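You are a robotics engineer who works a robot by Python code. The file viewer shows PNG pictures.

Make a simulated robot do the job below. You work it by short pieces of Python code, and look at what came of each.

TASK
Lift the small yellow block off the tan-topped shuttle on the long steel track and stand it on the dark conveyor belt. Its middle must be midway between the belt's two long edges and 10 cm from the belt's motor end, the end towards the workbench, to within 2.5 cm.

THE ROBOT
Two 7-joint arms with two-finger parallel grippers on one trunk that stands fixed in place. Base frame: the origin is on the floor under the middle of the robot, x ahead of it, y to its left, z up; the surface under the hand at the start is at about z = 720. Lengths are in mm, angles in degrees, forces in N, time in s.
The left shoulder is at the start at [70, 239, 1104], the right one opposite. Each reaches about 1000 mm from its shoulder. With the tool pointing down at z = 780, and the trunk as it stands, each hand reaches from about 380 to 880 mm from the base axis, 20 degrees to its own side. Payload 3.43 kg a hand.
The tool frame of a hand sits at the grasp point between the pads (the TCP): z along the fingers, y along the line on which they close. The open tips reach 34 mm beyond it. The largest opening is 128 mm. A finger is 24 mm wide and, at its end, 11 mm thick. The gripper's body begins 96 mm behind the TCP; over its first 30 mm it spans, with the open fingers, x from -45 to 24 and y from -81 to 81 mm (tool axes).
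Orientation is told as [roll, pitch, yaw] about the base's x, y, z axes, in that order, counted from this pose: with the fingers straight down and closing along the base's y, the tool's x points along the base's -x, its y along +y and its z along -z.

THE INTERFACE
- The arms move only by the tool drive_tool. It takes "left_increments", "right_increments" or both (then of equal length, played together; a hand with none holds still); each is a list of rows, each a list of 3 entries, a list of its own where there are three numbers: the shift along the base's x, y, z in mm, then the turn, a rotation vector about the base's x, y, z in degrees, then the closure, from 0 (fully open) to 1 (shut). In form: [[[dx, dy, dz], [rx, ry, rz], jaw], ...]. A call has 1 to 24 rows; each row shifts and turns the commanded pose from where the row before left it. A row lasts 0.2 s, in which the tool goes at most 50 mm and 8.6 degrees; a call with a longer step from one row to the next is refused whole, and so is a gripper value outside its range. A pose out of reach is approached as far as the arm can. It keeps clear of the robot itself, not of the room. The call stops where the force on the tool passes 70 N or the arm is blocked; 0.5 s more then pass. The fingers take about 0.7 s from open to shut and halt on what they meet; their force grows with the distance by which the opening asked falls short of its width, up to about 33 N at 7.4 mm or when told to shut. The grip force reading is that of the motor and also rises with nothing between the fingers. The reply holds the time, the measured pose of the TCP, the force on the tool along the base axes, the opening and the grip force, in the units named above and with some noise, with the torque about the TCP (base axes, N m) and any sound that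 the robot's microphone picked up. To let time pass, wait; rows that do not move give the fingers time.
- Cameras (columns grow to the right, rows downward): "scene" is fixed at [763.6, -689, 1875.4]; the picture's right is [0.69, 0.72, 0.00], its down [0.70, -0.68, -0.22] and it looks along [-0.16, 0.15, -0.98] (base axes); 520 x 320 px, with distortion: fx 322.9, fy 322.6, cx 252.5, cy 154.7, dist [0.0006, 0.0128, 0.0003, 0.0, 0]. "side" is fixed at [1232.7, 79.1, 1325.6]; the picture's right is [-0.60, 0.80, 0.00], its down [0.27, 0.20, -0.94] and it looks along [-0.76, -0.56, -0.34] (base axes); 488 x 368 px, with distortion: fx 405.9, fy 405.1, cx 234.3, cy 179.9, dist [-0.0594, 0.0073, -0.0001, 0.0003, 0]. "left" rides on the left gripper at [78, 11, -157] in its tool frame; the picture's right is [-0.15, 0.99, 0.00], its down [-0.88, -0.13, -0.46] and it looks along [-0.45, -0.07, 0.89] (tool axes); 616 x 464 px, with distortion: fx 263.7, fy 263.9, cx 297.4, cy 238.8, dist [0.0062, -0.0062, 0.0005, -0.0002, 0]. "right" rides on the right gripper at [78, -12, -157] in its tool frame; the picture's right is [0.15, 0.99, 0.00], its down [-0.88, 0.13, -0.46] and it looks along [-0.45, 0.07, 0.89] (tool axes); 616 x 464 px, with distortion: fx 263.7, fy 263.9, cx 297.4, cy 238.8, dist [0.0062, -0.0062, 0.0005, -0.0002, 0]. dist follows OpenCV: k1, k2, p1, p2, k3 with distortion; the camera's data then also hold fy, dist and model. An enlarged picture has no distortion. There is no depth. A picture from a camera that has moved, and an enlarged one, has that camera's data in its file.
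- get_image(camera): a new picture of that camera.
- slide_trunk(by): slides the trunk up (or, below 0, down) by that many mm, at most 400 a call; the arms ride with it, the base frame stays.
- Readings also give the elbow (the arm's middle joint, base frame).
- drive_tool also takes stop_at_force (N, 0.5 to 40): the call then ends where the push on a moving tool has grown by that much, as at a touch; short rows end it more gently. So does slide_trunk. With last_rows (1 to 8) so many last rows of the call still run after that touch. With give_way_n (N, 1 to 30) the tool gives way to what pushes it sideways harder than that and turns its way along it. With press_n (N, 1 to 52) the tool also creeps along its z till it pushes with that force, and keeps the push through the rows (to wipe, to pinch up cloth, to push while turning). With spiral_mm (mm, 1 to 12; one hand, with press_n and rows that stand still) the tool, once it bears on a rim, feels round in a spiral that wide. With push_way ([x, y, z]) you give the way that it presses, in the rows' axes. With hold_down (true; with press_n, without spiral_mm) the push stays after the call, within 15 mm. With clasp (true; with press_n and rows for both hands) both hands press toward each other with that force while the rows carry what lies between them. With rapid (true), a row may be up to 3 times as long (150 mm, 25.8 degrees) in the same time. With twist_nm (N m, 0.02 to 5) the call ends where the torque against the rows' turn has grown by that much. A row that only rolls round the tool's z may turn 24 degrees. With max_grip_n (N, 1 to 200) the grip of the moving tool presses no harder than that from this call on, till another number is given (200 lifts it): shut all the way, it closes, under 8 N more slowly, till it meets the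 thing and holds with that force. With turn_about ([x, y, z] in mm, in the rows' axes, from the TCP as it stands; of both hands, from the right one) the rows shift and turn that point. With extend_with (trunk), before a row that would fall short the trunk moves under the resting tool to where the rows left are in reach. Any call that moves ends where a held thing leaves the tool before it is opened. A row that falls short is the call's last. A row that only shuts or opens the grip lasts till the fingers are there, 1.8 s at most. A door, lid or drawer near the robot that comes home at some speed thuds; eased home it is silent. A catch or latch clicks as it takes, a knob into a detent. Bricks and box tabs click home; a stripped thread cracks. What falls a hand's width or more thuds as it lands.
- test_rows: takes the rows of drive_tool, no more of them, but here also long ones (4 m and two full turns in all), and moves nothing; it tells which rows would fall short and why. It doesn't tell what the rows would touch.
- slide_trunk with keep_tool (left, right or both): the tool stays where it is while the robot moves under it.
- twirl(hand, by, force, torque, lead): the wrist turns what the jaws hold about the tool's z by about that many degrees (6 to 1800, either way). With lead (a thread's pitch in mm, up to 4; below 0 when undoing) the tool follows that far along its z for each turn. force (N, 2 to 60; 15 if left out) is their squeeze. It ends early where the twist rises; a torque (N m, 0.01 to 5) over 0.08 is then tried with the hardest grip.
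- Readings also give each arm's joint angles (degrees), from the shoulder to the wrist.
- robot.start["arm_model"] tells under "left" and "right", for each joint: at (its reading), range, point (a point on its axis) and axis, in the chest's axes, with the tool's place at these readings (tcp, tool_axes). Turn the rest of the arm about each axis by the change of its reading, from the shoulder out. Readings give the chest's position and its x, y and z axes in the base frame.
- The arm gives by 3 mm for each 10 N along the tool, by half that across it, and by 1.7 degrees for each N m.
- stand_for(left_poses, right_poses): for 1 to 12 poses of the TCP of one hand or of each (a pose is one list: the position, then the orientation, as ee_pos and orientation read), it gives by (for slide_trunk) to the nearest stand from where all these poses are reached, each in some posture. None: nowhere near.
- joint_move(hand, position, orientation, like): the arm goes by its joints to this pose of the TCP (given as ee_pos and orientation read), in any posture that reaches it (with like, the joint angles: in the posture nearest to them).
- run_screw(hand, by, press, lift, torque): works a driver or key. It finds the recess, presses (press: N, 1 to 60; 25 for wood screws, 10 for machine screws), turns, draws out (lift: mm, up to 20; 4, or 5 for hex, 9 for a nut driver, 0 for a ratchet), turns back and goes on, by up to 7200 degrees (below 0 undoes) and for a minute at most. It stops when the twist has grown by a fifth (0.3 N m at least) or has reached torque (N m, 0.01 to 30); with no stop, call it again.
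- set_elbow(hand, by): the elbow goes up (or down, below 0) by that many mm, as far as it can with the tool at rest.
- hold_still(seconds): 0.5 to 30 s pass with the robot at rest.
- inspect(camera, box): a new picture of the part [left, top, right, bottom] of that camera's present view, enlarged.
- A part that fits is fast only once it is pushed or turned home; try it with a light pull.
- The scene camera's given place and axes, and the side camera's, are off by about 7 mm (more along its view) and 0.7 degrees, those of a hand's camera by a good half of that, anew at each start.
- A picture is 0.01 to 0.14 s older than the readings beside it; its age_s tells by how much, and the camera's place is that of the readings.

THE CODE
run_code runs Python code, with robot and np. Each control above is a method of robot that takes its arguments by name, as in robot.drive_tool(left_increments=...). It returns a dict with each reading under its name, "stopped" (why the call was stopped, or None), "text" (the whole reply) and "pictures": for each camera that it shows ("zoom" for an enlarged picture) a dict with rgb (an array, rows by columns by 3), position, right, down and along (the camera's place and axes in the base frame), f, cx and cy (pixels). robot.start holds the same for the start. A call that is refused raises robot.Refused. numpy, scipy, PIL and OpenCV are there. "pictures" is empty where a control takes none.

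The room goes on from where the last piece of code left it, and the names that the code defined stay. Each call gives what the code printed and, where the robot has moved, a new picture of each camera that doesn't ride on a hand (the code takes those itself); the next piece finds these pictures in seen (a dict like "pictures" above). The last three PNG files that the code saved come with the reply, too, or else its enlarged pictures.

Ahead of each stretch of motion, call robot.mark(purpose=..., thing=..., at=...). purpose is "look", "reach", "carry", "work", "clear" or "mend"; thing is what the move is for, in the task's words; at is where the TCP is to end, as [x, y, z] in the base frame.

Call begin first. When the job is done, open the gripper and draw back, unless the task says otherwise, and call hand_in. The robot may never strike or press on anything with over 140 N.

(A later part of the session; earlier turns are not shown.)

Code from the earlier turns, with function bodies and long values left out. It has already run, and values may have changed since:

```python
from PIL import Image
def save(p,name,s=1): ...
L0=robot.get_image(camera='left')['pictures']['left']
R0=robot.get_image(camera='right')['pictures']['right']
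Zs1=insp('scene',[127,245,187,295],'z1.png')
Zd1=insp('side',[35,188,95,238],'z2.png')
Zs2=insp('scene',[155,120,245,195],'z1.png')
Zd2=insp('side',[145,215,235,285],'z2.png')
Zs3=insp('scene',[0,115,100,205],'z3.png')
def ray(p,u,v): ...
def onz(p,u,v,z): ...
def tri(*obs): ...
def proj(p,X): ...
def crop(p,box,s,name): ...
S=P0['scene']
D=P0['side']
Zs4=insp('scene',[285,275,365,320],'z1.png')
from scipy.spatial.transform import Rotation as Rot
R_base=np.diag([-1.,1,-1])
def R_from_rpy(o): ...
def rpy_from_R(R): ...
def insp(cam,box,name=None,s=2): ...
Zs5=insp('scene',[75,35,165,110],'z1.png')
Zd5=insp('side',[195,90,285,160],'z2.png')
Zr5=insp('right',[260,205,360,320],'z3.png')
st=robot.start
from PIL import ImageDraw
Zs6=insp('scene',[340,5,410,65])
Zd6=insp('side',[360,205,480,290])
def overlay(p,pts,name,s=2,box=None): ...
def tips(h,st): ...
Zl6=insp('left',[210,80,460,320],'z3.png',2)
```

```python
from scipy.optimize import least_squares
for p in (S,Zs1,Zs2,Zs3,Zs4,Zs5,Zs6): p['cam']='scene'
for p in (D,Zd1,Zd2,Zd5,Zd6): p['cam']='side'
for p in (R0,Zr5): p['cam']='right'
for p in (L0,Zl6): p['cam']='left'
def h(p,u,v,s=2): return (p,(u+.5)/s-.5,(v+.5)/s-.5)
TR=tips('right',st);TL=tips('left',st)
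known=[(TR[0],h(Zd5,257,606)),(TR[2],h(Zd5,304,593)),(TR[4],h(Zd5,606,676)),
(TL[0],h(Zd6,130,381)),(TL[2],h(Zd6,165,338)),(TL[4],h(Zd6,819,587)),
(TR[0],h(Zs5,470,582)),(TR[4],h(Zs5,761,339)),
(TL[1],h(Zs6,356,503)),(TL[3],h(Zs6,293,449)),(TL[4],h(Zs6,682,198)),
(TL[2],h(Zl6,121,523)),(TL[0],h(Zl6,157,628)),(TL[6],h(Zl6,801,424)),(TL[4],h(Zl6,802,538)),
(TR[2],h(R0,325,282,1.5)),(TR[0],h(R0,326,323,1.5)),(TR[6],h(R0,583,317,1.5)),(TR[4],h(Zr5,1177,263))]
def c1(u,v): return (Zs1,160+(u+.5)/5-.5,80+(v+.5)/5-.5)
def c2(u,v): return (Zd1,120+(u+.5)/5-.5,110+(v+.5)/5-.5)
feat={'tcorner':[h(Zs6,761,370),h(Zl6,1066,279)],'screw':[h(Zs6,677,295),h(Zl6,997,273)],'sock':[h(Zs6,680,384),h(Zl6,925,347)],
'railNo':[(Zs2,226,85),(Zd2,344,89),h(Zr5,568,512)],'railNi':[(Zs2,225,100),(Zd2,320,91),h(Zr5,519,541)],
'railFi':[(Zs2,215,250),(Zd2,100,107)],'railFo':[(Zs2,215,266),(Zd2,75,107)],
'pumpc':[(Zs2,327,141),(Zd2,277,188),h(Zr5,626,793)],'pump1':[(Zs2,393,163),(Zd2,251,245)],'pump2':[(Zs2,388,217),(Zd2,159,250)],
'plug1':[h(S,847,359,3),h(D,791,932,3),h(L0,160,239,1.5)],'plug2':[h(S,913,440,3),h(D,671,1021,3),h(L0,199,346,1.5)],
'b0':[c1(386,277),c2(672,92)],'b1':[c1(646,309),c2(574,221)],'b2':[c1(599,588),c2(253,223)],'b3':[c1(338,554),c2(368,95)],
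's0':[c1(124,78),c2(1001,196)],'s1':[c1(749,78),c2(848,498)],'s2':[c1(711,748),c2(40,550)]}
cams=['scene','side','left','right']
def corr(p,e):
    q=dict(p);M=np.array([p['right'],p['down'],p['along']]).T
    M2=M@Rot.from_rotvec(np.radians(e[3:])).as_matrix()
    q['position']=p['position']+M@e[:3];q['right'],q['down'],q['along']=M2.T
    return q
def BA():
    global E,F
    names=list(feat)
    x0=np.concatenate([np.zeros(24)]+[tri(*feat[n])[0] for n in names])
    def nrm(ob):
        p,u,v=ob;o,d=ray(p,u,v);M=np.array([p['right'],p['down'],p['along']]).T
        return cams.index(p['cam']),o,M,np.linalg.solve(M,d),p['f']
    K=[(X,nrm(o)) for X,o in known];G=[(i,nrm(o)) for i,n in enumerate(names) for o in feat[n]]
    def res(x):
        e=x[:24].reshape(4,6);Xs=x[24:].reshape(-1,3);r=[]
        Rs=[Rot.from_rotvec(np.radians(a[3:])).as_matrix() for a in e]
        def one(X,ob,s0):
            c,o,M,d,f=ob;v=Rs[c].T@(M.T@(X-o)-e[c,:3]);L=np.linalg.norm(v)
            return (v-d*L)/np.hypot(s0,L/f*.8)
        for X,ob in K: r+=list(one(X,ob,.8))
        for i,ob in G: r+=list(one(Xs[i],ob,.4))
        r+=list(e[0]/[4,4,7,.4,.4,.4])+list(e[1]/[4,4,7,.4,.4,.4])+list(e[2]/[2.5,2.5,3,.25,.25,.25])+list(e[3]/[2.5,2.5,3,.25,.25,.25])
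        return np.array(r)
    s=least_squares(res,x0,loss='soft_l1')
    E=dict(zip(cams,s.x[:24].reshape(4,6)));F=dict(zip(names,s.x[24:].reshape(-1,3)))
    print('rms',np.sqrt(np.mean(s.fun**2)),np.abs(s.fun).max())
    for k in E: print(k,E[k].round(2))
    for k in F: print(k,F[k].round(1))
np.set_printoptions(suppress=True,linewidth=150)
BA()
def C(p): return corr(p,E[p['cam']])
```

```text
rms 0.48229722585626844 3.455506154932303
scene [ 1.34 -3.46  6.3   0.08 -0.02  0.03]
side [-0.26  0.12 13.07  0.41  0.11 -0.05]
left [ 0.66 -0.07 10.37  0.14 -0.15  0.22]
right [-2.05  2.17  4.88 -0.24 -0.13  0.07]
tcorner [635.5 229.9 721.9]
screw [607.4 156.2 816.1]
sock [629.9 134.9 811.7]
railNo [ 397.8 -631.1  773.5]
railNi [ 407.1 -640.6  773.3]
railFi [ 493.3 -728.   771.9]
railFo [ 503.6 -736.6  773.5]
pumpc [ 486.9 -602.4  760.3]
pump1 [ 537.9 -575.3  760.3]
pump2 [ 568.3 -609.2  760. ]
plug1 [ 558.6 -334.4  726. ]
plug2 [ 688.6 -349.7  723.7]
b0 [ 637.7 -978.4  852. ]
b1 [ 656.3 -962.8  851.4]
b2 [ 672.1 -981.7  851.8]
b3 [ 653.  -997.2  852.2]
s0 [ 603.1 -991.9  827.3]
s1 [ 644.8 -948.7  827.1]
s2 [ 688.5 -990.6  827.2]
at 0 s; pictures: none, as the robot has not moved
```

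```python
zb=774
n1=onz(C(Zs2),225,101,zb);n2=onz(C(Zs3),138,90,zb);f1=onz(C(Zs2),215,248,zb);f2=onz(C(Zs3),112,210,zb)
print(n1,n2,f1,f2)
ub=((n1-n2)/np.linalg.norm(n1-n2)+(f1-f2)/np.linalg.norm(f1-f2));ub/=np.linalg.norm(ub);vb=np.array([ub[1],-ub[0],0])
print('dir',np.degrees(np.arctan2(ub[1],ub[0])),[round(q@vb,1) for q in(n1,n2,f1,f2)])
e1=onz(C(Zs2),288,110,757);e2=onz(C(Zs2),281,247,757);print(e1@ub,e2@ub, onz(C(Zs3),80,150,757)@ub)
uend=(e1@ub+e2@ub)/2;vmid=(n1@vb+f1@vb)/2
target=ub*(uend-100)+vb*vmid;target[2]=zb;print('target',target)
B=np.mean([F['b%d'%i] for i in range(4)],0);print(B)
# arm model
am=st['arm_model']['right']
PT=np.array(am['point']);AX=np.array(am['axis']);Q0=np.array(am['at']);RG=np.array(am['range'])
CH=np.array(st['chest position']);CA=np.array(st['chest axes']).T
def fk(q,dz=0):
    R=np.eye(3);t=np.zeros(3);pts=[]
    for i in range(7):
        pts.append(R@PT[i]+t)
        Ri=Rot.from_rotvec(AX[i]/np.linalg.norm(AX[i])*np.radians(q[i]-Q0[i])).as_matrix()
        t=t+R@(PT[i]-Ri@PT[i]);R=R@Ri
    p=R@np.array(am['tcp'])+t;Rt=R@np.array(am['tool_axes']).T
    W=lambda x:CA@x+CH+[0,0,dz]
    return W(p),CA@Rt,[W(x) for x in pts]
print(fk(Q0)[0],st['right_ee_pos'])
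for q4 in (2,5,10,15,20,25,30,40):
    q=Q0.copy();q[3]=q4;_,_,pp=fk(q);print(q4,np.linalg.norm(pp[5]-pp[1]))
sh=fk(Q0)[2][1];print(sh,np.linalg.norm(fk(Q0)[0]-fk(Q0)[2][5]))
for t in (55,60,65,70,75):
    R=R_from_rpy([0,-t,-50.5])
    for back in (10,15,20):
        p=np.array([B[0],B[1],827+21])-back*R[:,2];w=p-236*R[:,2]
        print(t,back,[round(np.linalg.norm(w-sh-[0,0,dz])) for dz in (0,-50,-100,-130,-160,-200)],robot.stand_for(right_poses=[[*map(float,p),0,-t,-50.5]])['text'])
```

```text
[ 407.57303832 -640.81050983  774.        ] [  -12.85897458 -1060.97185624   774.        ] [ 493.19770425 -727.21102018  774.        ] [   68.95725398 -1148.47587018   774.        ]
dir 44.88995497713051 [np.float64(741.6), np.float64(742.6), np.float64(863.3), np.float64(862.3)]
-114.02391596372334 -113.59241812980586 -816.982803890678
target [ 414.85521597 -719.40469995  774.        ]
[ 654.78193187 -980.01931559  851.8553612 ]
[ 208.777   -667.364   1017.25494] [212.4, -666.3, 1014.7]
2 765.9441019025683
5 767.0509930455809
10 767.7439770214801
15 766.9962236525691
20 764.8092175414093
25 761.1873015960954
30 756.137672478103
40 741.7982834323261
[  69.4038  -240.1016  1104.46964] 236.00795935589633
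55 10 [751, 745, 742, 742, 743, 747] by: None
55 15 [746, 741, 738, 738, 739, 743] by: None
55 20 [742, 736, 734, 734, 736, 739] by: None
60 10 [743, 735, 731, 730, 731, 734] by: None
60 15 [738, 731, 727, 726, 727, 729] by: -100.0
60 20 [733, 726, 722, 722, 723, 725] by: -100.0
65 10 [737, 728, 722, 721, 721, 722] by: -100.0
65 15 [732, 723, 718, 716, 716, 718] by: -100.0
65 20 [727, 718, 713, 712, 712, 713] by: -100.0
70 10 [733, 723, 716, 714, 712, 713] by: -100.0
70 15 [728, 718, 711, 709, 708, 708] by: -100.0
70 20 [723, 713, 706, 704, 703, 704] by: -100.0
75 10 [732, 720, 712, 709, 707, 706] by: -100.0
75 15 [727, 715, 707, 704, 702, 701] by: -100.0
75 20 [722, 710, 702, 699, 697, 696] by: -100.0
at 0 s; pictures: scene, side
```

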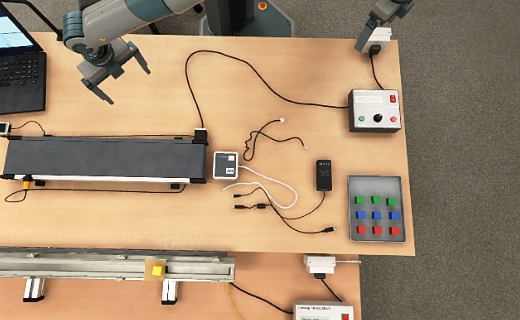

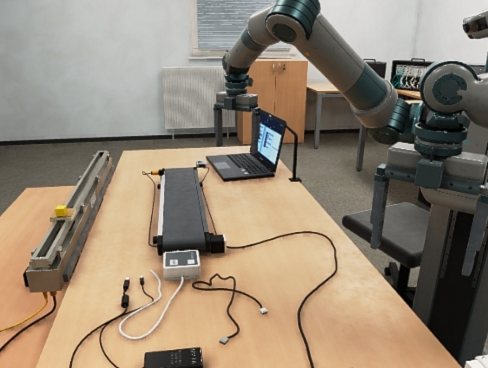

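```python
def row(p0,R0_,p1,R1,j):
    return [[float(a) for a in (p1-p0)],[float(a) for a in np.degrees(Rot.from_matrix(R1@R0_.T).as_rotvec())],float(j)]
p0=np.array(st['right_ee_pos']);Rs=R_from_rpy(st['right_orientation'])
for t in (45,50,55,60,65,70):
    R=R_from_rpy([0,-t,-50.5]);back=12
    g=np.array([B[0],B[1],827+21])-back*R[:,2]
    pre=g-70*R[:,2]+[0,0,15]
    up=g+[0,0,40]-20*R[:,2]
    pl=np.array([target[0],target[1],zb+21])-back*R[:,2]
    rows=[row(p0,Rs,pre,R,.5),row(pre,R,g,R,.5),row(g,R,up,R,1),row(up,R,pl+[0,0,80],R,1),row(pl+[0,0,80],R,pl,R,1)]
    print(t,g.round(),robot.test_rows(right_increments=rows)['text'])
```

```text
45 [ 649. -973.  856.] right hand would fall short: row 2 (row 2: the arm is stretched; short by 8.0 mm and 0.0 degrees; another posture of the arm reaches the last pose; with extend_with the robot looks for a place from which the rows are in reach)
50 [ 649. -973.  856.] every row is in reach
55 [ 649. -972.  855.] right hand would fall short: row 5 (row 5: joint 5 at its end (1 is at the shoulder); short by 20.0 mm and 0.0 degrees; another posture of the arm reaches the last pose; with extend_with the robot looks for a place from which the rows are in reach)
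60 [ 648. -972.  854.] right hand would fall short: row 4, 5 (row 4: joint 5 at its end (1 is at the shoulder); short by 3.0 mm and 0.0 degrees; another posture of the arm reaches the last pose; with extend_with the robot looks for a place from which the rows are in reach)
65 [ 648. -972.  853.] right hand would fall short: row 4, 5 (row 4: joint 5 at its end (1 is at the shoulder); short by 165.0 mm and 0.0 degrees; another posture of the arm reaches the last pose; with extend_with the robot looks for a place from which the rows are in reach)
70 [ 648. -971.  852.] right hand would fall short: row 1, 2, 4, 5 (row 1: joint 5 at its end (1 is at the shoulder); short by 9.0 mm and 2.0 degrees; another posture of the arm reaches the last pose; with extend_with the robot looks for a place from which the rows are in reach)
at 0 s; pictures: scene, side
```

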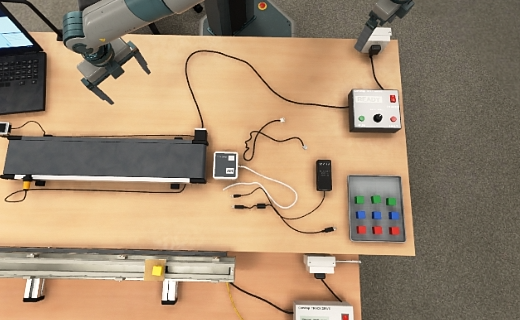

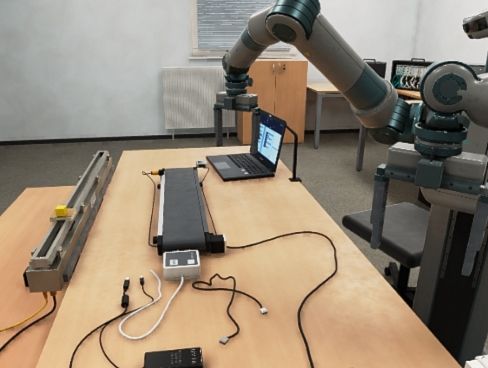

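```python
def short(txt): return txt.split('; another')[0][:170]
for t in (52,55,58):
  for yawp in (-70,-60,-50.5,-45,-35,-25):
    R=R_from_rpy([0,-t,-50.5]);back=12;Rp=R_from_rpy([0,-t,yawp])
    g=np.array([B[0],B[1],827+21])-back*R[:,2]
    pre=g-70*R[:,2]+[0,0,15]
    up=g+[0,0,40]-20*R[:,2]
    pl=np.array([target[0],target[1],zb+21])-back*Rp[:,2]
    rows=[row(p0,Rs,pre,R,.5),row(pre,R,g,R,.5),row(g,R,up,R,1),row(up,R,pl+[0,0,80],Rp,1),row(pl+[0,0,80],Rp,pl,Rp,1),row(pl,Rp,pl+[0,0,100]-40*Rp[:,2],Rp,1)]
    print(t,yawp,short(robot.test_rows(right_increments=rows)['text']))
for t in (50,52,55,58):
    R=R_from_rpy([0,-t,-50.5]);hd=np.array([R[0,2],R[1,2],0]);hd/=np.linalg.norm(hd)
    g=np.array([B[0],B[1],827+21])-12*R[:,2];pre=g-70*R[:,2]+[0,0,15]
    print(t,short(robot.test_rows(right_increments=[row(p0,Rs,pre,R,.5),row(pre,R,g+40*hd,R,.5)])['text']))
def ik(p,R,q0,dz=0,wq=1e-3):
    def r(q):
        a,b,pp=fk(q,dz)
        return np.concatenate([a-p,np.degrees(Rot.from_matrix(b@R.T).as_rotvec())*3,(q-q0)*wq])
    return least_squares(r,q0).x
def sim(way,dz=0):
    q=Q0.copy();p,R,_=fk(q,dz)
    for p1,R1 in way:
        rv=Rot.from_matrix(R1@R.T).as_rotvec()
        for s in np.linspace(0,1,9)[1:]:
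            q=ik(p+(p1-p)*s,Rot.from_rotvec(rv*s).as_matrix()@R,q,dz,.03)
        p,R=p1,R1;print('  ',q.round(),fk(q,dz)[2][3].round())
for dz in (0,-100):
    t=55;R=R_from_rpy([0,-t,-50.5]);Rp=R
    g=np.array([B[0],B[1],827+21])-12*R[:,2];pre=g-70*R[:,2]+[0,0,15];pl=np.array([target[0],target[1],zb+21])-12*Rp[:,2]
    print(dz);sim([(pre,R),(g,R),(pl+[0,0,80],Rp),(pl,Rp)],dz)
```

```text
52 -70 every row is in reach
52 -60 every row is in reach
52 -50.5 every row is in reach
52 -45 every row is in reach
52 -35 every row is in reach
52 -25 every row is in reach
55 -70 every row is in reach
55 -60 right hand would fall short: row 5 (row 5: joint 5 at its end (1 is at the shoulder); short by 14.0 mm and 0.0 degrees
55 -50.5 right hand would fall short: row 5 (row 5: joint 5 at its end (1 is at the shoulder); short by 20.0 mm and 0.0 degrees
55 -45 every row is in reach
55 -35 every row is in reach
55 -25 every row is in reach
58 -70 every row is in reach
58 -60 right hand would fall short: row 5, 6 (row 5: joint 5 at its end (1 is at the shoulder); short by 47.0 mm and 0.0 degrees
58 -50.5 right hand would fall short: row 5, 6 (row 5: joint 5 at its end (1 is at the shoulder); short by 57.0 mm and 0.0 degrees
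58 -45 right hand would fall short: row 5 (row 5: joint 5 at its end (1 is at the shoulder); short by 4.0 mm and 0.0 degrees
58 -35 every row is in reach
58 -25 every row is in reach
50 right hand would fall short: row 2 (row 2: the arm is stretched; short by 36.0 mm and 0.0 degrees; no clear posture reaches the last pose from here; with extend_with the 
52 right hand would fall short: row 2 (row 2: the arm is stretched; short by 31.0 mm and 0.0 degrees; no clear posture reaches the last pose from here; with extend_with the 
55 right hand would fall short: row 2 (row 2: the arm is stretched; short by 23.0 mm and 0.0 degrees; no clear posture reaches the last pose from here; with extend_with the 
58 right hand would fall short: row 2 (row 2: the arm is stretched; short by 19.0 mm and 0.0 degrees; no clear posture reaches the last pose from here; with extend_with the 
0
   [107.  31. 123.  64. 123.  27.  96.] [ 414. -482. 1189.]
   [ 91.  40. 127.  35. 101.  22. 128.] [ 383. -533. 1089.]
   [ 99.   8. 112. 129. 156.  74.  72.] [ 487. -329. 1156.]
   [ 90.   9. 121. 124. 167.  74.  71.] [ 488. -337. 1088.]
-100
   [113.  27. 113.  64. 108.  31. 113.] [ 412. -463. 1137.]
   [100.  36. 114.  41.  98.  29. 134.] [ 395. -517. 1049.]
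   [112.   5. 103. 131. 142.  69.  73.] [ 464. -312. 1158.]
   [103.   8. 112. 130. 154.  72.  70.] [ 480. -332. 1089.]
at 0 s; pictures: scene, side
```

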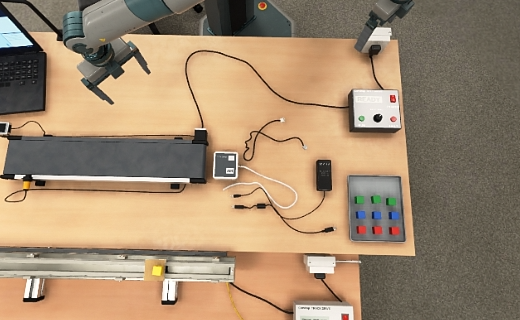

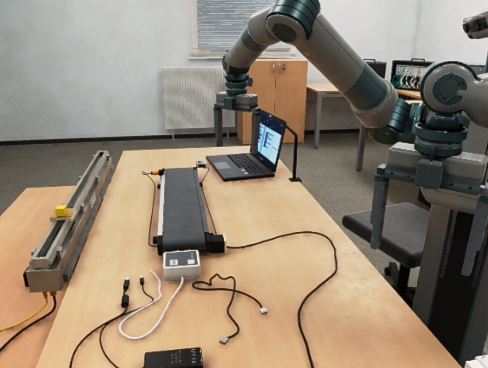

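```python
T=55;YAW=-50.5
Rg=R_from_rpy([0,-T,YAW]);hd=np.array([np.cos(np.radians(YAW)),np.sin(np.radians(YAW)),0])
g=np.array([B[0],B[1],827+33.5])-17*hd
pre=g-65*Rg[:,2]+[0,0,10]
def ease(n): 
    s=np.linspace(0,1,n+1);return s*s*(3-2*s)
def mkrows(ps,Rs_,js): return [row(ps[i],Rs_[i],ps[i+1],Rs_[i+1],js[i+1]) for i in range(len(ps)-1)]
def line(pa,Ra,pb,Rb,ja,jb,n):
    s=ease(n);rv=Rot.from_matrix(Rb@Ra.T).as_rotvec()
    return mkrows([pa+(pb-pa)*a for a in s],[Rot.from_rotvec(rv*a).as_matrix()@Ra for a in s],[ja+(jb-ja)*a for a in s])
rows=line(p0,Rs,pre,Rg,0,.5,17)
tr=robot.test_rows(right_increments=rows+[row(pre,Rg,g+10*hd,Rg,.5)])['text'];print(pre,tr)
if tr.startswith('every'):
    robot.mark(purpose='reach',thing='small yellow block',at=[float(a) for a in g])
    r1=robot.drive_tool(right_increments=rows);print(r1['text'])
    R1=robot.get_image(camera='right')['pictures']['right'];R1['cam']='right'
    overlay(C(R1),[F[k] for k in ('b0','b1','b2','b3','s0','s1','s2')]+tips('right',r1),'r.png',2)
```

```text
[ 610.10069179 -925.81663711  907.78246836] every row is in reach
time: 4.0
left_ee_pos: [601.9, -23.8, 1025.9]
left_orientation: [0.0, 0.1, 0.0]
left_force: [0.6, 0.6, -0.2]
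left_ft_torque: [-0.01, 0.02, 0.02]
left_grip_width: 127.9
left_grasp_force: 0.1
left_joint angles: [98.5, 10.5, -77.0, 85.3, -82.7, 105.0, -103.3]
left_elbow: [493.9, 288.4, 1173.6]
right_ee_pos: [611.0, -930.6, 908.9]
right_orientation: [0.2, -55.0, -50.4]
right_force: [0.2, -1.2, 0.7]
right_ft_torque: [-0.02, -0.01, 0.0]
right_grip_width: 64.8
right_grasp_force: 0.0
right_joint angles: [106.9, 30.3, 122.3, 65.0, 123.9, 28.0, 95.3]
right_elbow: [416.9, -479.1, 1190.2]
right joints allow a turn about the tool's z of: [120.0, -330.0]
trunk travel left (down, up): [-584.0, 356.0]
chest position: [4.4, -3.0, 1102.6]
chest axes: [[1.0, 0.0, -0.0045], [0.0, 1.0, 0.002], [0.0045, -0.002, 1.0]]
at 4 s; pictures: scene, side, r.png
```

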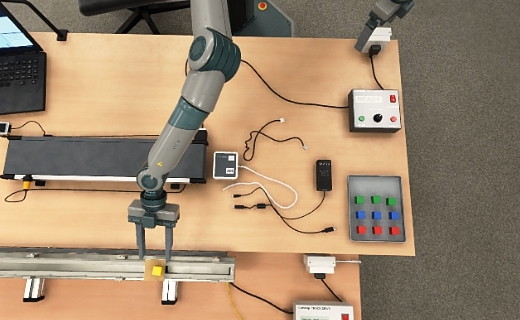

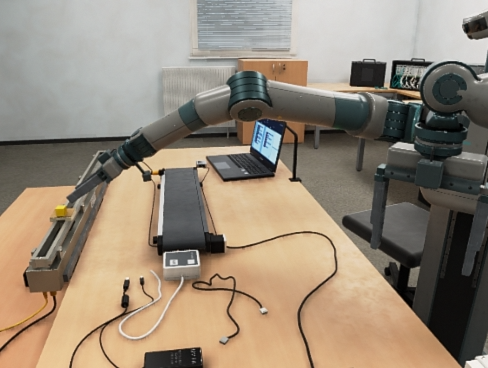

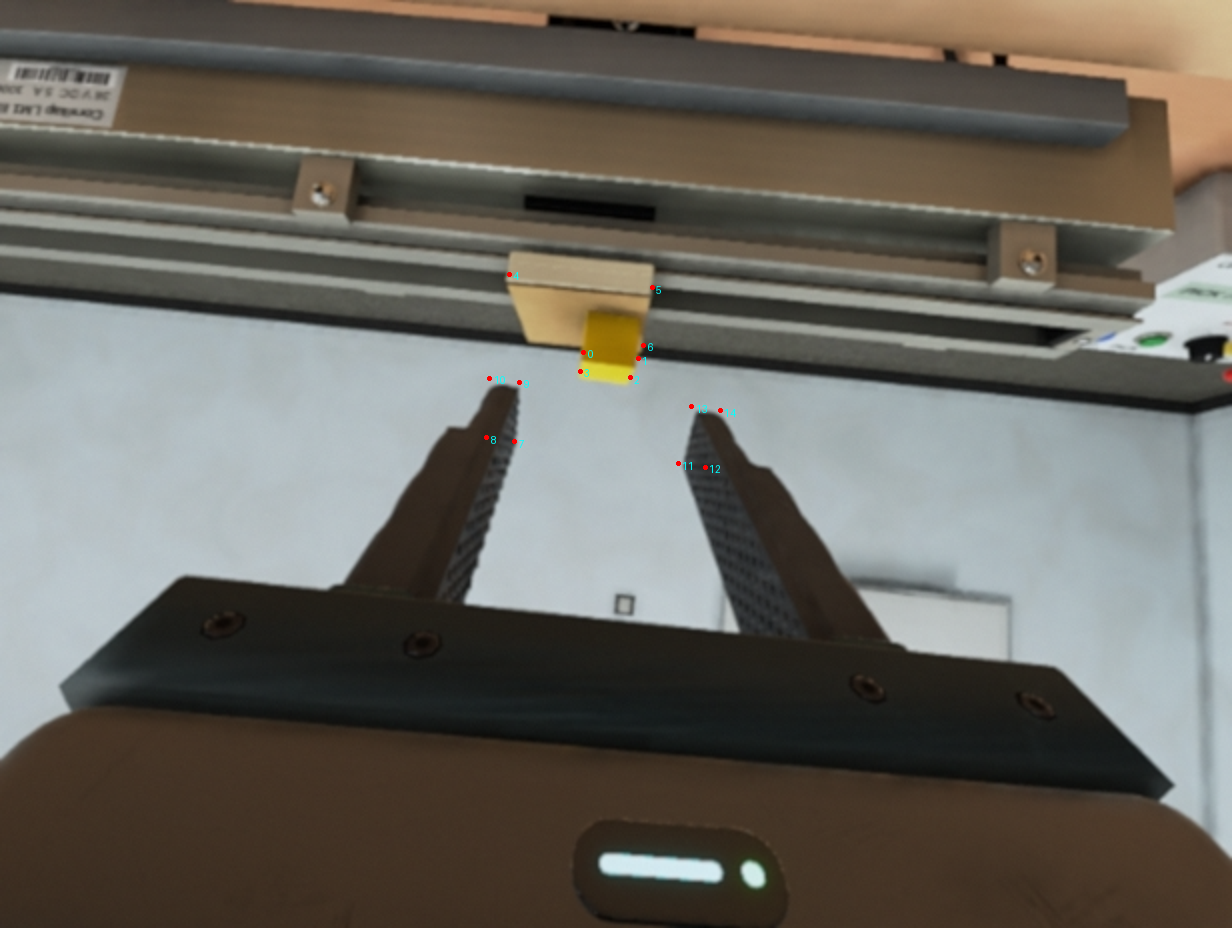

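```python
def insp(cam,box,name=None,s=2):
    p=robot.inspect(camera=cam,box=box)['pictures']['zoom'];p['cam']=cam
    if name: save(p,name,s)
    return p
Zs7=insp('scene',[125,235,190,288]);Zd7=insp('side',[42,178,102,226]);Zr7=insp('right',[230,115,375,245])
pts=tips('right',r1)+[F[k] for k in ('b0','b1','b2','b3','s0','s1','s2')]
overlay(C(Zs7),pts,'z1.png');overlay(C(Zd7),pts,'z2.png');overlay(C(Zr7),pts,'z3.png')
print(R1['position'],Zr7['position'])
```

```text
[ 491.4 -803.8  936. ] [ 491.4 -803.8  936. ]
at 4 s; pictures: z1.png, z2.png, z3.png
```

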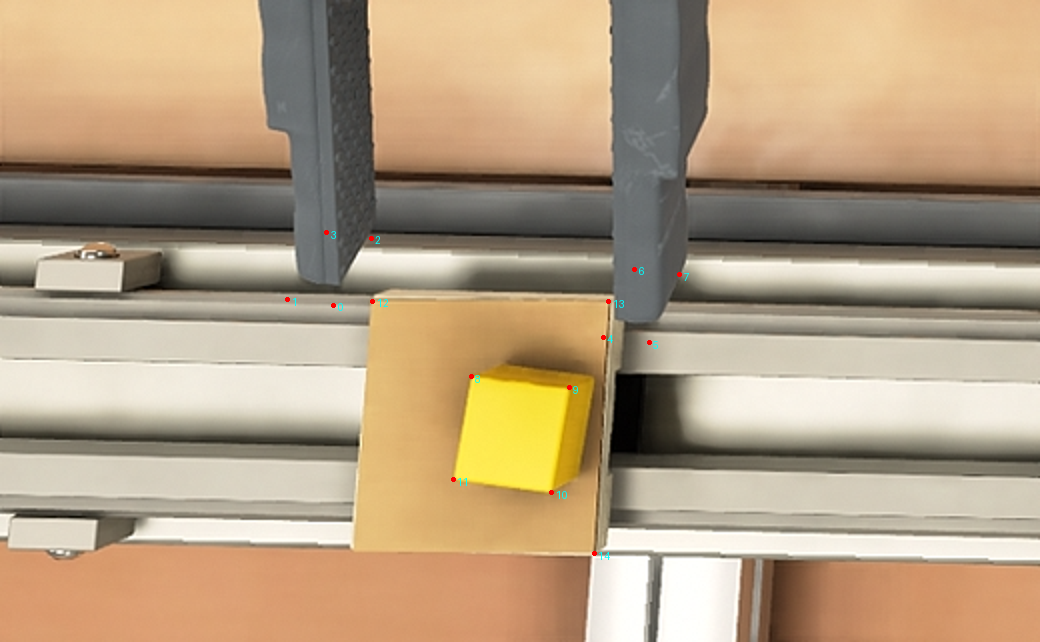

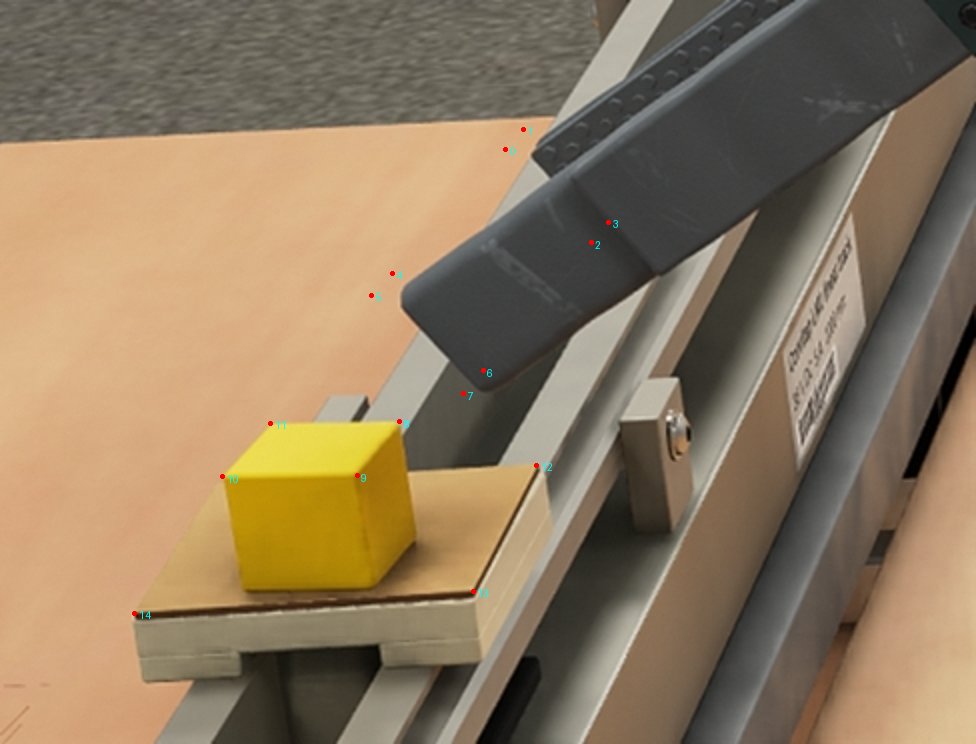

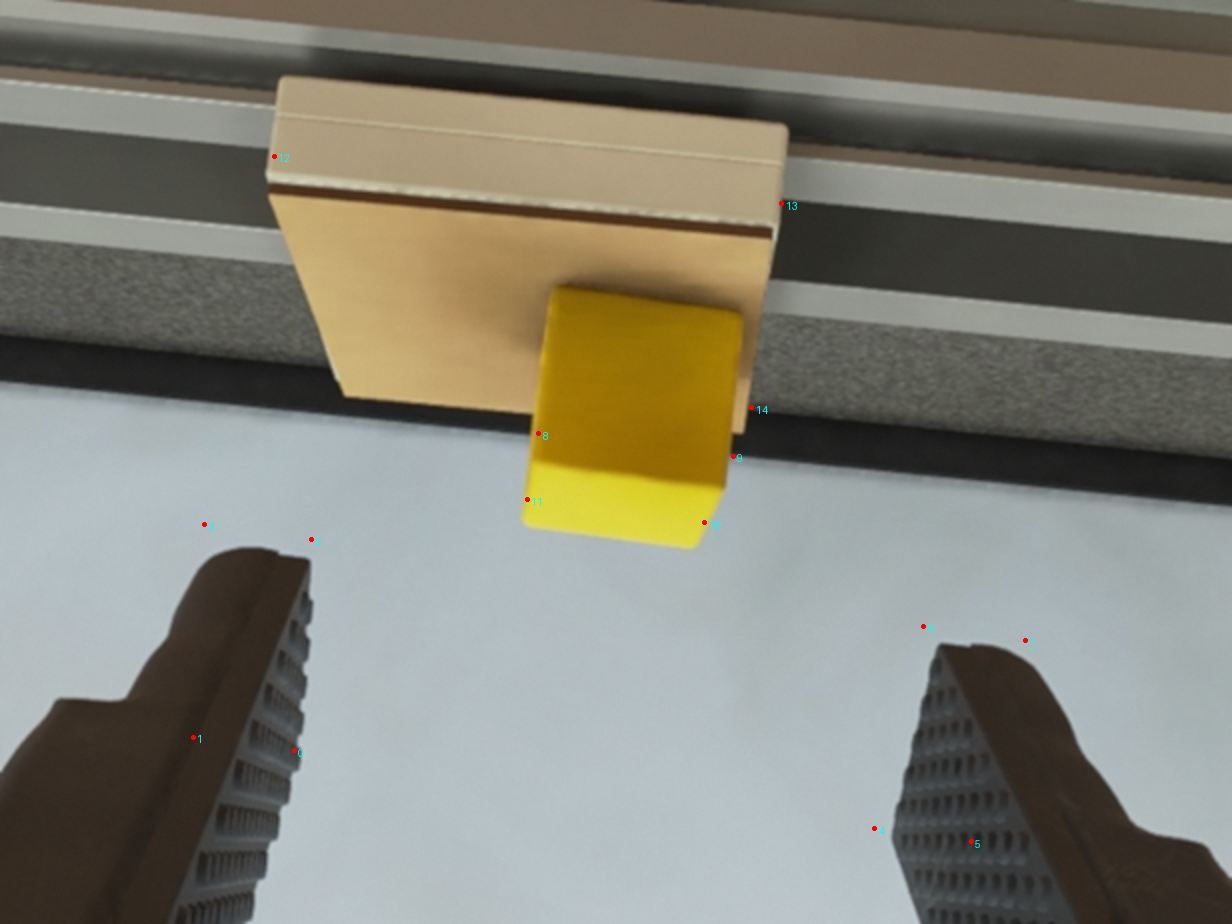

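```python
feat['b0'].append(h(Zr7,532,459));feat['b1'].append(h(Zr7,727,486));feat['b2'].append(h(Zr7,697,550));feat['b3'].append(h(Zr7,521,526))
feat['s0'].append(h(Zr7,269,194));feat['s1'].append(h(Zr7,772,239));feat['s2'].append(h(Zr7,743,433))
feat['s3']=[c1(73,739),h(Zr7,346,396)]
feat['bb0']=[c1(472,246),c2(714,374),h(Zr7,553,285)];feat['bb1']=[c1(712,276),c2(609,490),h(Zr7,743,312)]
# pad corners: (pose id, index, obs)
poses={'R0':('right',st),'L0':('left',st),'R1':('right',r1)}
kn=[('R0',0,h(Zd5,257,606)),('R0',2,h(Zd5,304,593)),('R0',4,h(Zd5,606,676)),
('L0',0,h(Zd6,130,381)),('L0',2,h(Zd6,165,338)),('L0',4,h(Zd6,819,587)),
('R0',0,h(Zs5,470,582)),('R0',4,h(Zs5,761,339)),('L0',4,h(Zs6,682,198)),
('L0',2,h(Zl6,121,523)),('L0',0,h(Zl6,157,628)),('L0',6,h(Zl6,801,424)),('L0',4,h(Zl6,802,538)),
('R0',2,h(R0,325,282,1.5)),('R0',0,h(R0,326,323,1.5)),('R0',6,h(R0,583,317,1.5)),('R0',4,h(Zr5,1177,263)),
('R1',2,h(Zr7,311,559)),('R1',0,h(Zr7,297,757)),('R1',6,h(Zr7,939,644)),('R1',4,h(Zr7,892,838)),
('R1',0,h(Zs7,341,286)),('R1',2,h(Zs7,375,225)),('R1',4,h(Zs7,614,319)),('R1',0,h(Zd7,532,156))]
def BA2():
    global E,F,PADG,PE
    names=list(feat);pn=list(poses);npz=len(pn)
    x0=np.concatenate([np.zeros(24),[11.5,0,33],np.zeros(3*npz)]+[tri(*feat[n])[0] for n in names])
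    def nrm(ob):
        p,u,v=ob;o,d=ray(p,u,v);M=np.array([p['right'],p['down'],p['along']]).T
        return cams.index(p['cam']),o,M,np.linalg.solve(M,d),p['f']
    PS={k:(np.array(s[hh+'_ee_pos']),R_from_rpy(s[hh+'_orientation']),s[hh+'_grip_width']/2) for k,(hh,s) in poses.items()}
    K=[(k,i,nrm(o)) for k,i,o in kn];G=[(i,nrm(o)) for i,n in enumerate(names) for o in feat[n]]
    def res(x):
        e=x[:24].reshape(4,6);pg=x[24:27];pe=x[27:27+3*npz].reshape(-1,3);Xs=x[27+3*npz:].reshape(-1,3);r=[]
        Rs=[Rot.from_rotvec(np.radians(a[3:])).as_matrix() for a in e]
        def one(X,ob,s0):
            c,o,M,d,f=ob;v=Rs[c].T@(M.T@(X-o)-e[c,:3]);L=np.linalg.norm(v)
            return (v-d*L)/np.hypot(s0,L/f*.8)
        for k,i,ob in K:
            p,R,w=PS[k];X=p+R@np.array([pg[0]*(1 if i&2 else -1),(w+pg[1])*(1 if i&4 else -1),pg[2]])
            if ob[0]<2: X=X+pe[pn.index(k)]
            r+=list(one(X,ob,.4))
        for i,ob in G: r+=list(one(Xs[i],ob,.4))
        r+=list(e[0]/[4,4,7,.4,.4,.4])+list(e[1]/[4,4,7,.4,.4,.4])+list(e[2]/[2.5,2.5,4,.25,.25,.25])+list(e[3]/[2.5,2.5,4,.25,.25,.25])
        r+=list((pg-[11.5,0,33])/[1,1,2])+list(pe.ravel()/.8)
        return np.array(r)
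    s=least_squares(res,x0,loss='soft_l1')
    E=dict(zip(cams,s.x[:24].reshape(4,6)));F=dict(zip(names,s.x[27+3*npz:].reshape(-1,3)));PADG=s.x[24:27];PE=s.x[27:27+3*npz].reshape(-1,3)
    print('rms',np.sqrt(np.mean(s.fun**2)),np.abs(s.fun).max(),PADG,PE)
    for k in E: print(k,E[k].round(2))
    for k in F: print(k,F[k].round(1))
BA2()
B=np.mean([F['b%d'%i] for i in range(4)],0);d=F['b2']+F['b3']-F['b0']-F['b1'];d2=F['b1']+F['b2']-F['b0']-F['b3']
print(B,np.degrees(np.arctan2(d[1],d[0])),np.degrees(np.arctan2(d2[1],d2[0]))-90)
```

```text
rms 0.4633774058451726 2.5319693669255203 [11.48160273  0.9002381  31.35774745] [[-0.17236231 -0.38832191  0.17512658]
 [ 0.3034617   0.48098705 -0.0169203 ]
 [-0.16283938  0.00231538  0.09291949]]
scene [ 1.46 -8.13  0.2  -0.17 -0.02  0.02]
side [-1.74 -3.08  9.45  0.39  0.15 -0.03]
left [ 0.7   1.22  6.67  0.1  -0.12  0.22]
right [-2.81  2.07  0.72 -0.34 -0.12  0.26]
tcorner [636.3 232.6 721.1]
screw [607.8 158.  816.7]
sock [630.5 136.4 812.7]
railNo [ 397.9 -632.   775.9]
railNi [ 407.3 -641.5  775.7]
railFi [ 493.6 -729.1  774.4]
railFo [ 504.  -737.8  776. ]
pumpc [ 487.4 -603.2  762.8]
pump1 [ 538.6 -576.   762.9]
pump2 [ 569.  -610.   762.6]
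plug1 [ 558.7 -335.2  728. ]
plug2 [ 689.2 -350.6  725.7]
b0 [ 638.  -980.6  854.3]
b1 [ 657.  -964.5  854.2]
b2 [ 672.8 -983.7  854.8]
b3 [ 653.5 -999.4  855. ]
s0 [ 603.3 -994.4  829.9]
s1 [ 645.4 -950.5  829.8]
s2 [ 689.2 -992.8  830. ]
s3 [  646.5 -1036.    830.7]
bb0 [ 638.4 -980.3  830.4]
bb1 [ 656.9 -964.9  830.8]
[ 655.32326081 -982.07810153  854.57331319] -50.494817217664036 -50.3105635159807
at 4 s; pictures: none, as the robot has not moved
```

```python
g=np.array([B[0],B[1],830+33.])-16*hd
cur=np.array(r1['right_ee_pos'])
rows=line(cur,Rg,g,Rg,.5,.5,6)
tr=robot.test_rows(right_increments=rows)['text'];print(g,tr)
if tr.startswith('every'):
    robot.mark(purpose='reach',thing='small yellow block',at=[float(a) for a in g])
    r2=robot.drive_tool(right_increments=rows);print('\n'.join(l for l in r2['text'].split('\n') if not l.startswith('left')))
    Zs8=insp('scene',[125,235,190,288],'z1.png');Zd8=insp('side',[42,185,102,230],'z2.png');Zr8=insp('right',[230,150,375,280],'z3.png')
```

```text
[ 645.14600929 -969.7321082   863.        ] every row is in reach
time: 6.6
right_ee_pos: [643.5, -965.3, 863.1]
right_orientation: [0.1, -55.0, -50.4]
right_force: [0.5, 0.4, 0.4]
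right_ft_torque: [-0.02, 0.01, 0.0]
right_grip_width: 64.8
right_grasp_force: 0.0
right_joint angles: [95.7, 37.0, 125.6, 44.2, 109.9, 23.3, 116.1]
right_elbow: [399.4, -518.1, 1115.6]
right joints allow a turn about the tool's z of: [60.0, -330.0]
trunk travel left (down, up): [-584.0, 356.0]
chest position: [5.6, -1.8, 1099.6]
chest axes: [[1.0, 0.0, -0.0045], [0.0, 1.0, 0.0021], [0.0045, -0.0021, 1.0]]
at 7 s; pictures: scene, side, z1.png, z2.png, z3.png
```

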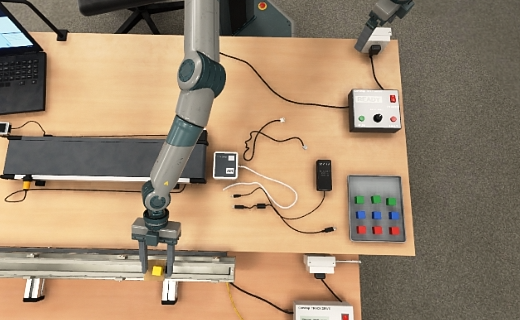

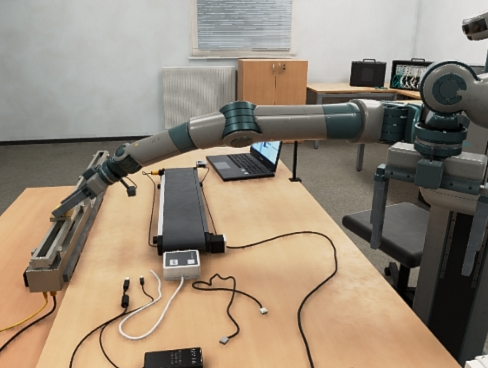

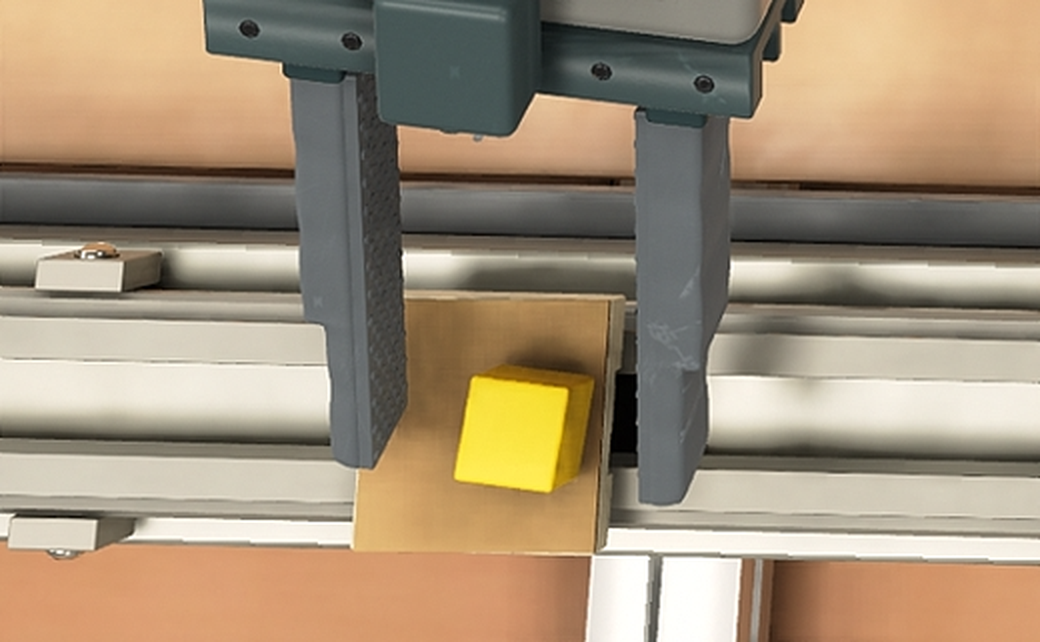

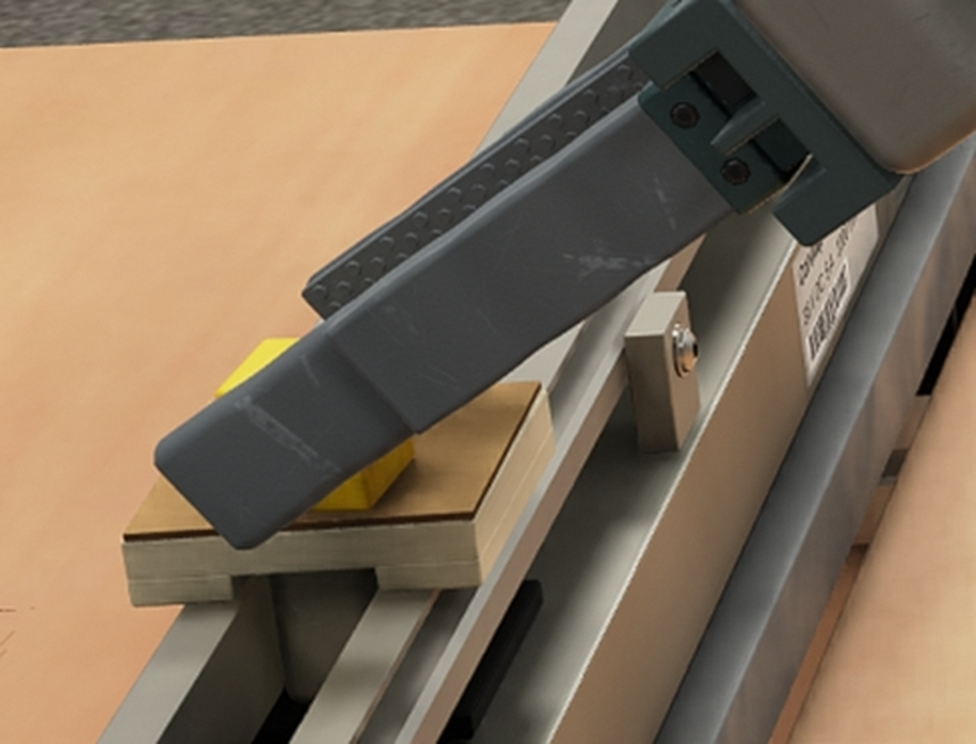

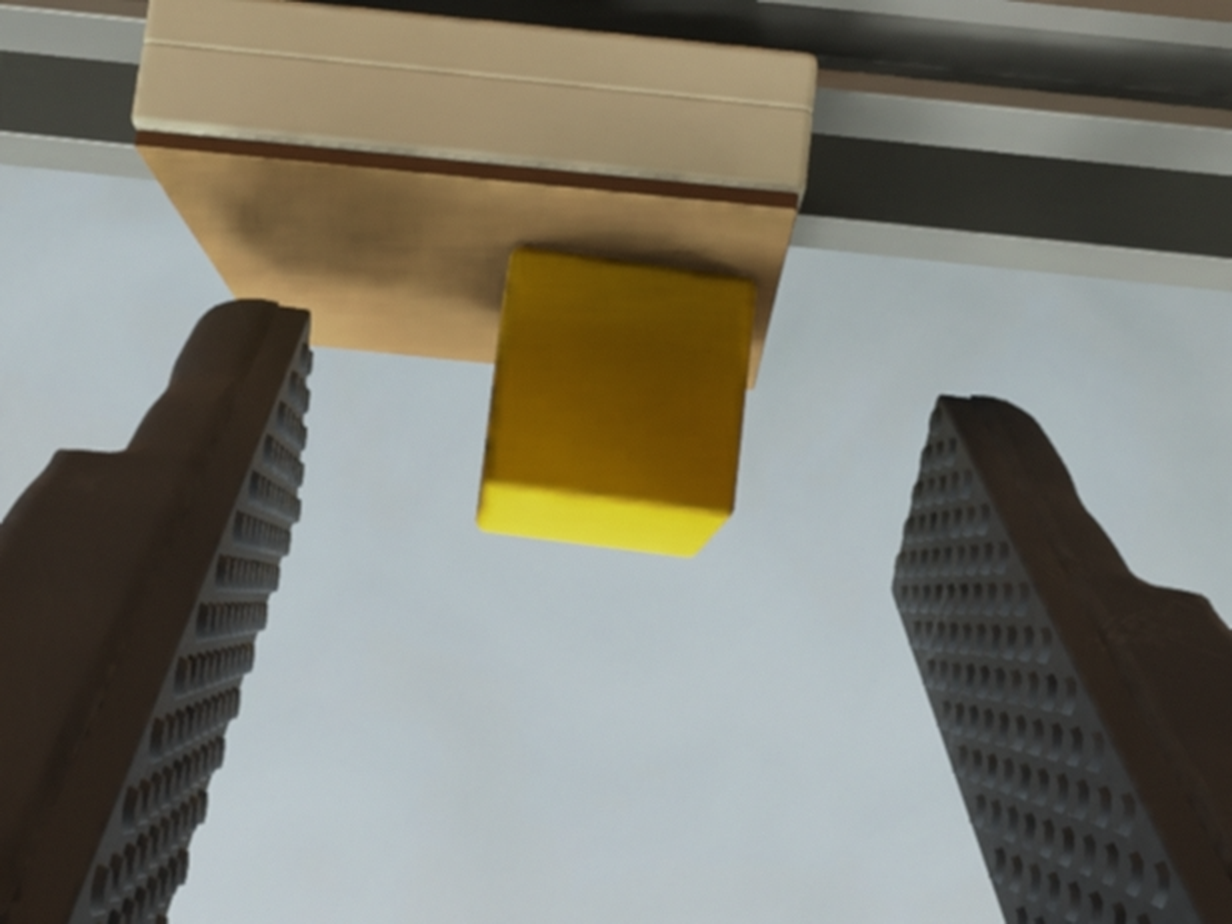

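```python
poses['R2']=('right',r2)
kn+=[('R2',0,h(Zs8,374,469)),('R2',2,h(Zs8,408,407)),('R2',4,h(Zs8,639,501)),('R2',0,h(Zd8,302,294))]
feat['b0'].append(h(Zr8,482,479));feat['b1'].append(h(Zr8,736,511));feat['b2'].append(h(Zr8,695,558));feat['b3'].append(h(Zr8,475,530))
feat['s0'].append(h(Zr8,136,145));feat['s1'].append(h(Zr8,797,208));feat['s2'].append(h(Zr8,755,388))
feat['bb0'].append(h(Zr8,511,247));feat['bb1'].append(h(Zr8,756,280))
BA2()
B=np.mean([F['b%d'%i] for i in range(4)],0)
cur=np.array(r2['right_ee_pos']);Rc=R_from_rpy(r2['right_orientation']);lat=Rc[:,1]
print(B,Zr8['position'],cur+Rc@[78,-12,-157])
for x in (11.5,-11.5):
    X=cur+Rc@[x,0,PADG[2]]-B;print('corner h,lat,z',X@hd,X@lat,X[2]+25)
```

```text
rms 0.5886607901884235 2.6680992475404777 [11.44123666  1.07466093 31.39445051] [[-0.60272502 -0.26633551  0.03206163]
 [ 0.07212452  1.67797018 -0.06225654]
 [ 0.23112562  0.14176718 -0.70393228]
 [ 0.09234404 -0.2966639  -0.20327236]]
scene [ 3.51 -6.18 -0.41 -0.04 -0.12 -0.02]
side [-1.96 -2.62  7.41  0.4   0.19 -0.12]
left [ 0.41  1.37  6.31  0.14 -0.05  0.25]
right [-3.8   4.16 -1.13  0.16  0.08  0.59]
tcorner [635.4 231.9 723.7]
screw [607.2 157.6 818.8]
sock [629.9 136.1 814.6]
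railNo [ 396.8 -631.8  774.6]
railNi [ 406.1 -641.4  774.3]
railFi [ 493.3 -728.9  773.3]
railFo [ 503.6 -737.6  774.9]
pumpc [ 486.3 -603.1  761.2]
pump1 [ 538.2 -575.5  761.8]
pump2 [ 568.7 -609.5  761.6]
plug1 [ 558.5 -334.5  727.6]
plug2 [ 689.1 -350.   724.9]
b0 [ 638.3 -980.8  853.2]
b1 [ 657.5 -964.2  853.3]
b2 [ 673.2 -983.6  853.7]
b3 [ 653.8 -999.5  853.7]
s0 [ 603.1 -994.9  828.1]
s1 [ 645.9 -950.1  828.5]
s2 [ 689.7 -992.4  828.6]
s3 [  646.7 -1036.1   829.2]
bb0 [ 638.4 -980.6  828.8]
bb1 [ 657.4 -964.5  829.5]
[ 655.70307536 -982.02547024  853.44561736] [ 522.2 -837.7  889.2] [ 523.55898999 -839.57185112  889.24549095]
corner h,lat,z -1.5473590915957236 1.2977932602017803 7.227044508192989
corner h,lat,z 11.644878851525416 1.2977932602018 26.067541526839705
at 7 s; pictures: none, as the robot has not moved
```

```python
def show(r): print('\n'.join(l for l in r['text'].split('\n') if not l.startswith('left')))
dv=4*hd-0.8*lat+[0,0,-1.5]
robot.mark(purpose='reach',thing='small yellow block',at=[float(a) for a in cur+dv])
r3=robot.drive_tool(right_increments=[[[float(a) for a in dv],[0,0,0],.58],[[0,0,0],[0,0,0],1]],max_grip_n=20)
show(r3)
Zs9=insp('scene',[125,235,190,288],'z1.png');Zr9=insp('right',[230,150,375,280],'z3.png')
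zb=775
n1=onz(C(Zs2),225,101,zb);f1=onz(C(Zs2),215,248,zb)
e1=onz(C(Zs2),288,110,758);e2=onz(C(Zs2),281,247,758)
uend=(e1@ub+e2@ub)/2;vmid=(n1@vb+f1@vb)/2
target=ub*(uend-101)+vb*vmid;target[2]=zb;print('target',target)
```

```text
time: 8.5
right_ee_pos: [645.7, -966.3, 860.8]
right_orientation: [0.1, -54.9, -50.5]
right_force: [0.3, 0.1, 0.0]
right_ft_torque: [-0.02, 0.01, 0.04]
right_grip_width: 24.3
right_grasp_force: 17.6
right_joint angles: [94.9, 37.5, 125.7, 42.5, 107.9, 23.2, 118.9]
right_elbow: [394.7, -520.1, 1112.1]
right joints allow a turn about the tool's z of: [50.0, -330.0]
trunk travel left (down, up): [-584.0, 356.0]
chest position: [5.7, -1.9, 1099.6]
chest axes: [[1.0, 0.0, -0.0045], [0.0, 1.0, 0.0022], [0.0045, -0.0022, 1.0]]
target [ 413.85949617 -720.59650575  775.        ]
at 9 s; pictures: scene, side, z1.png, z3.png
```

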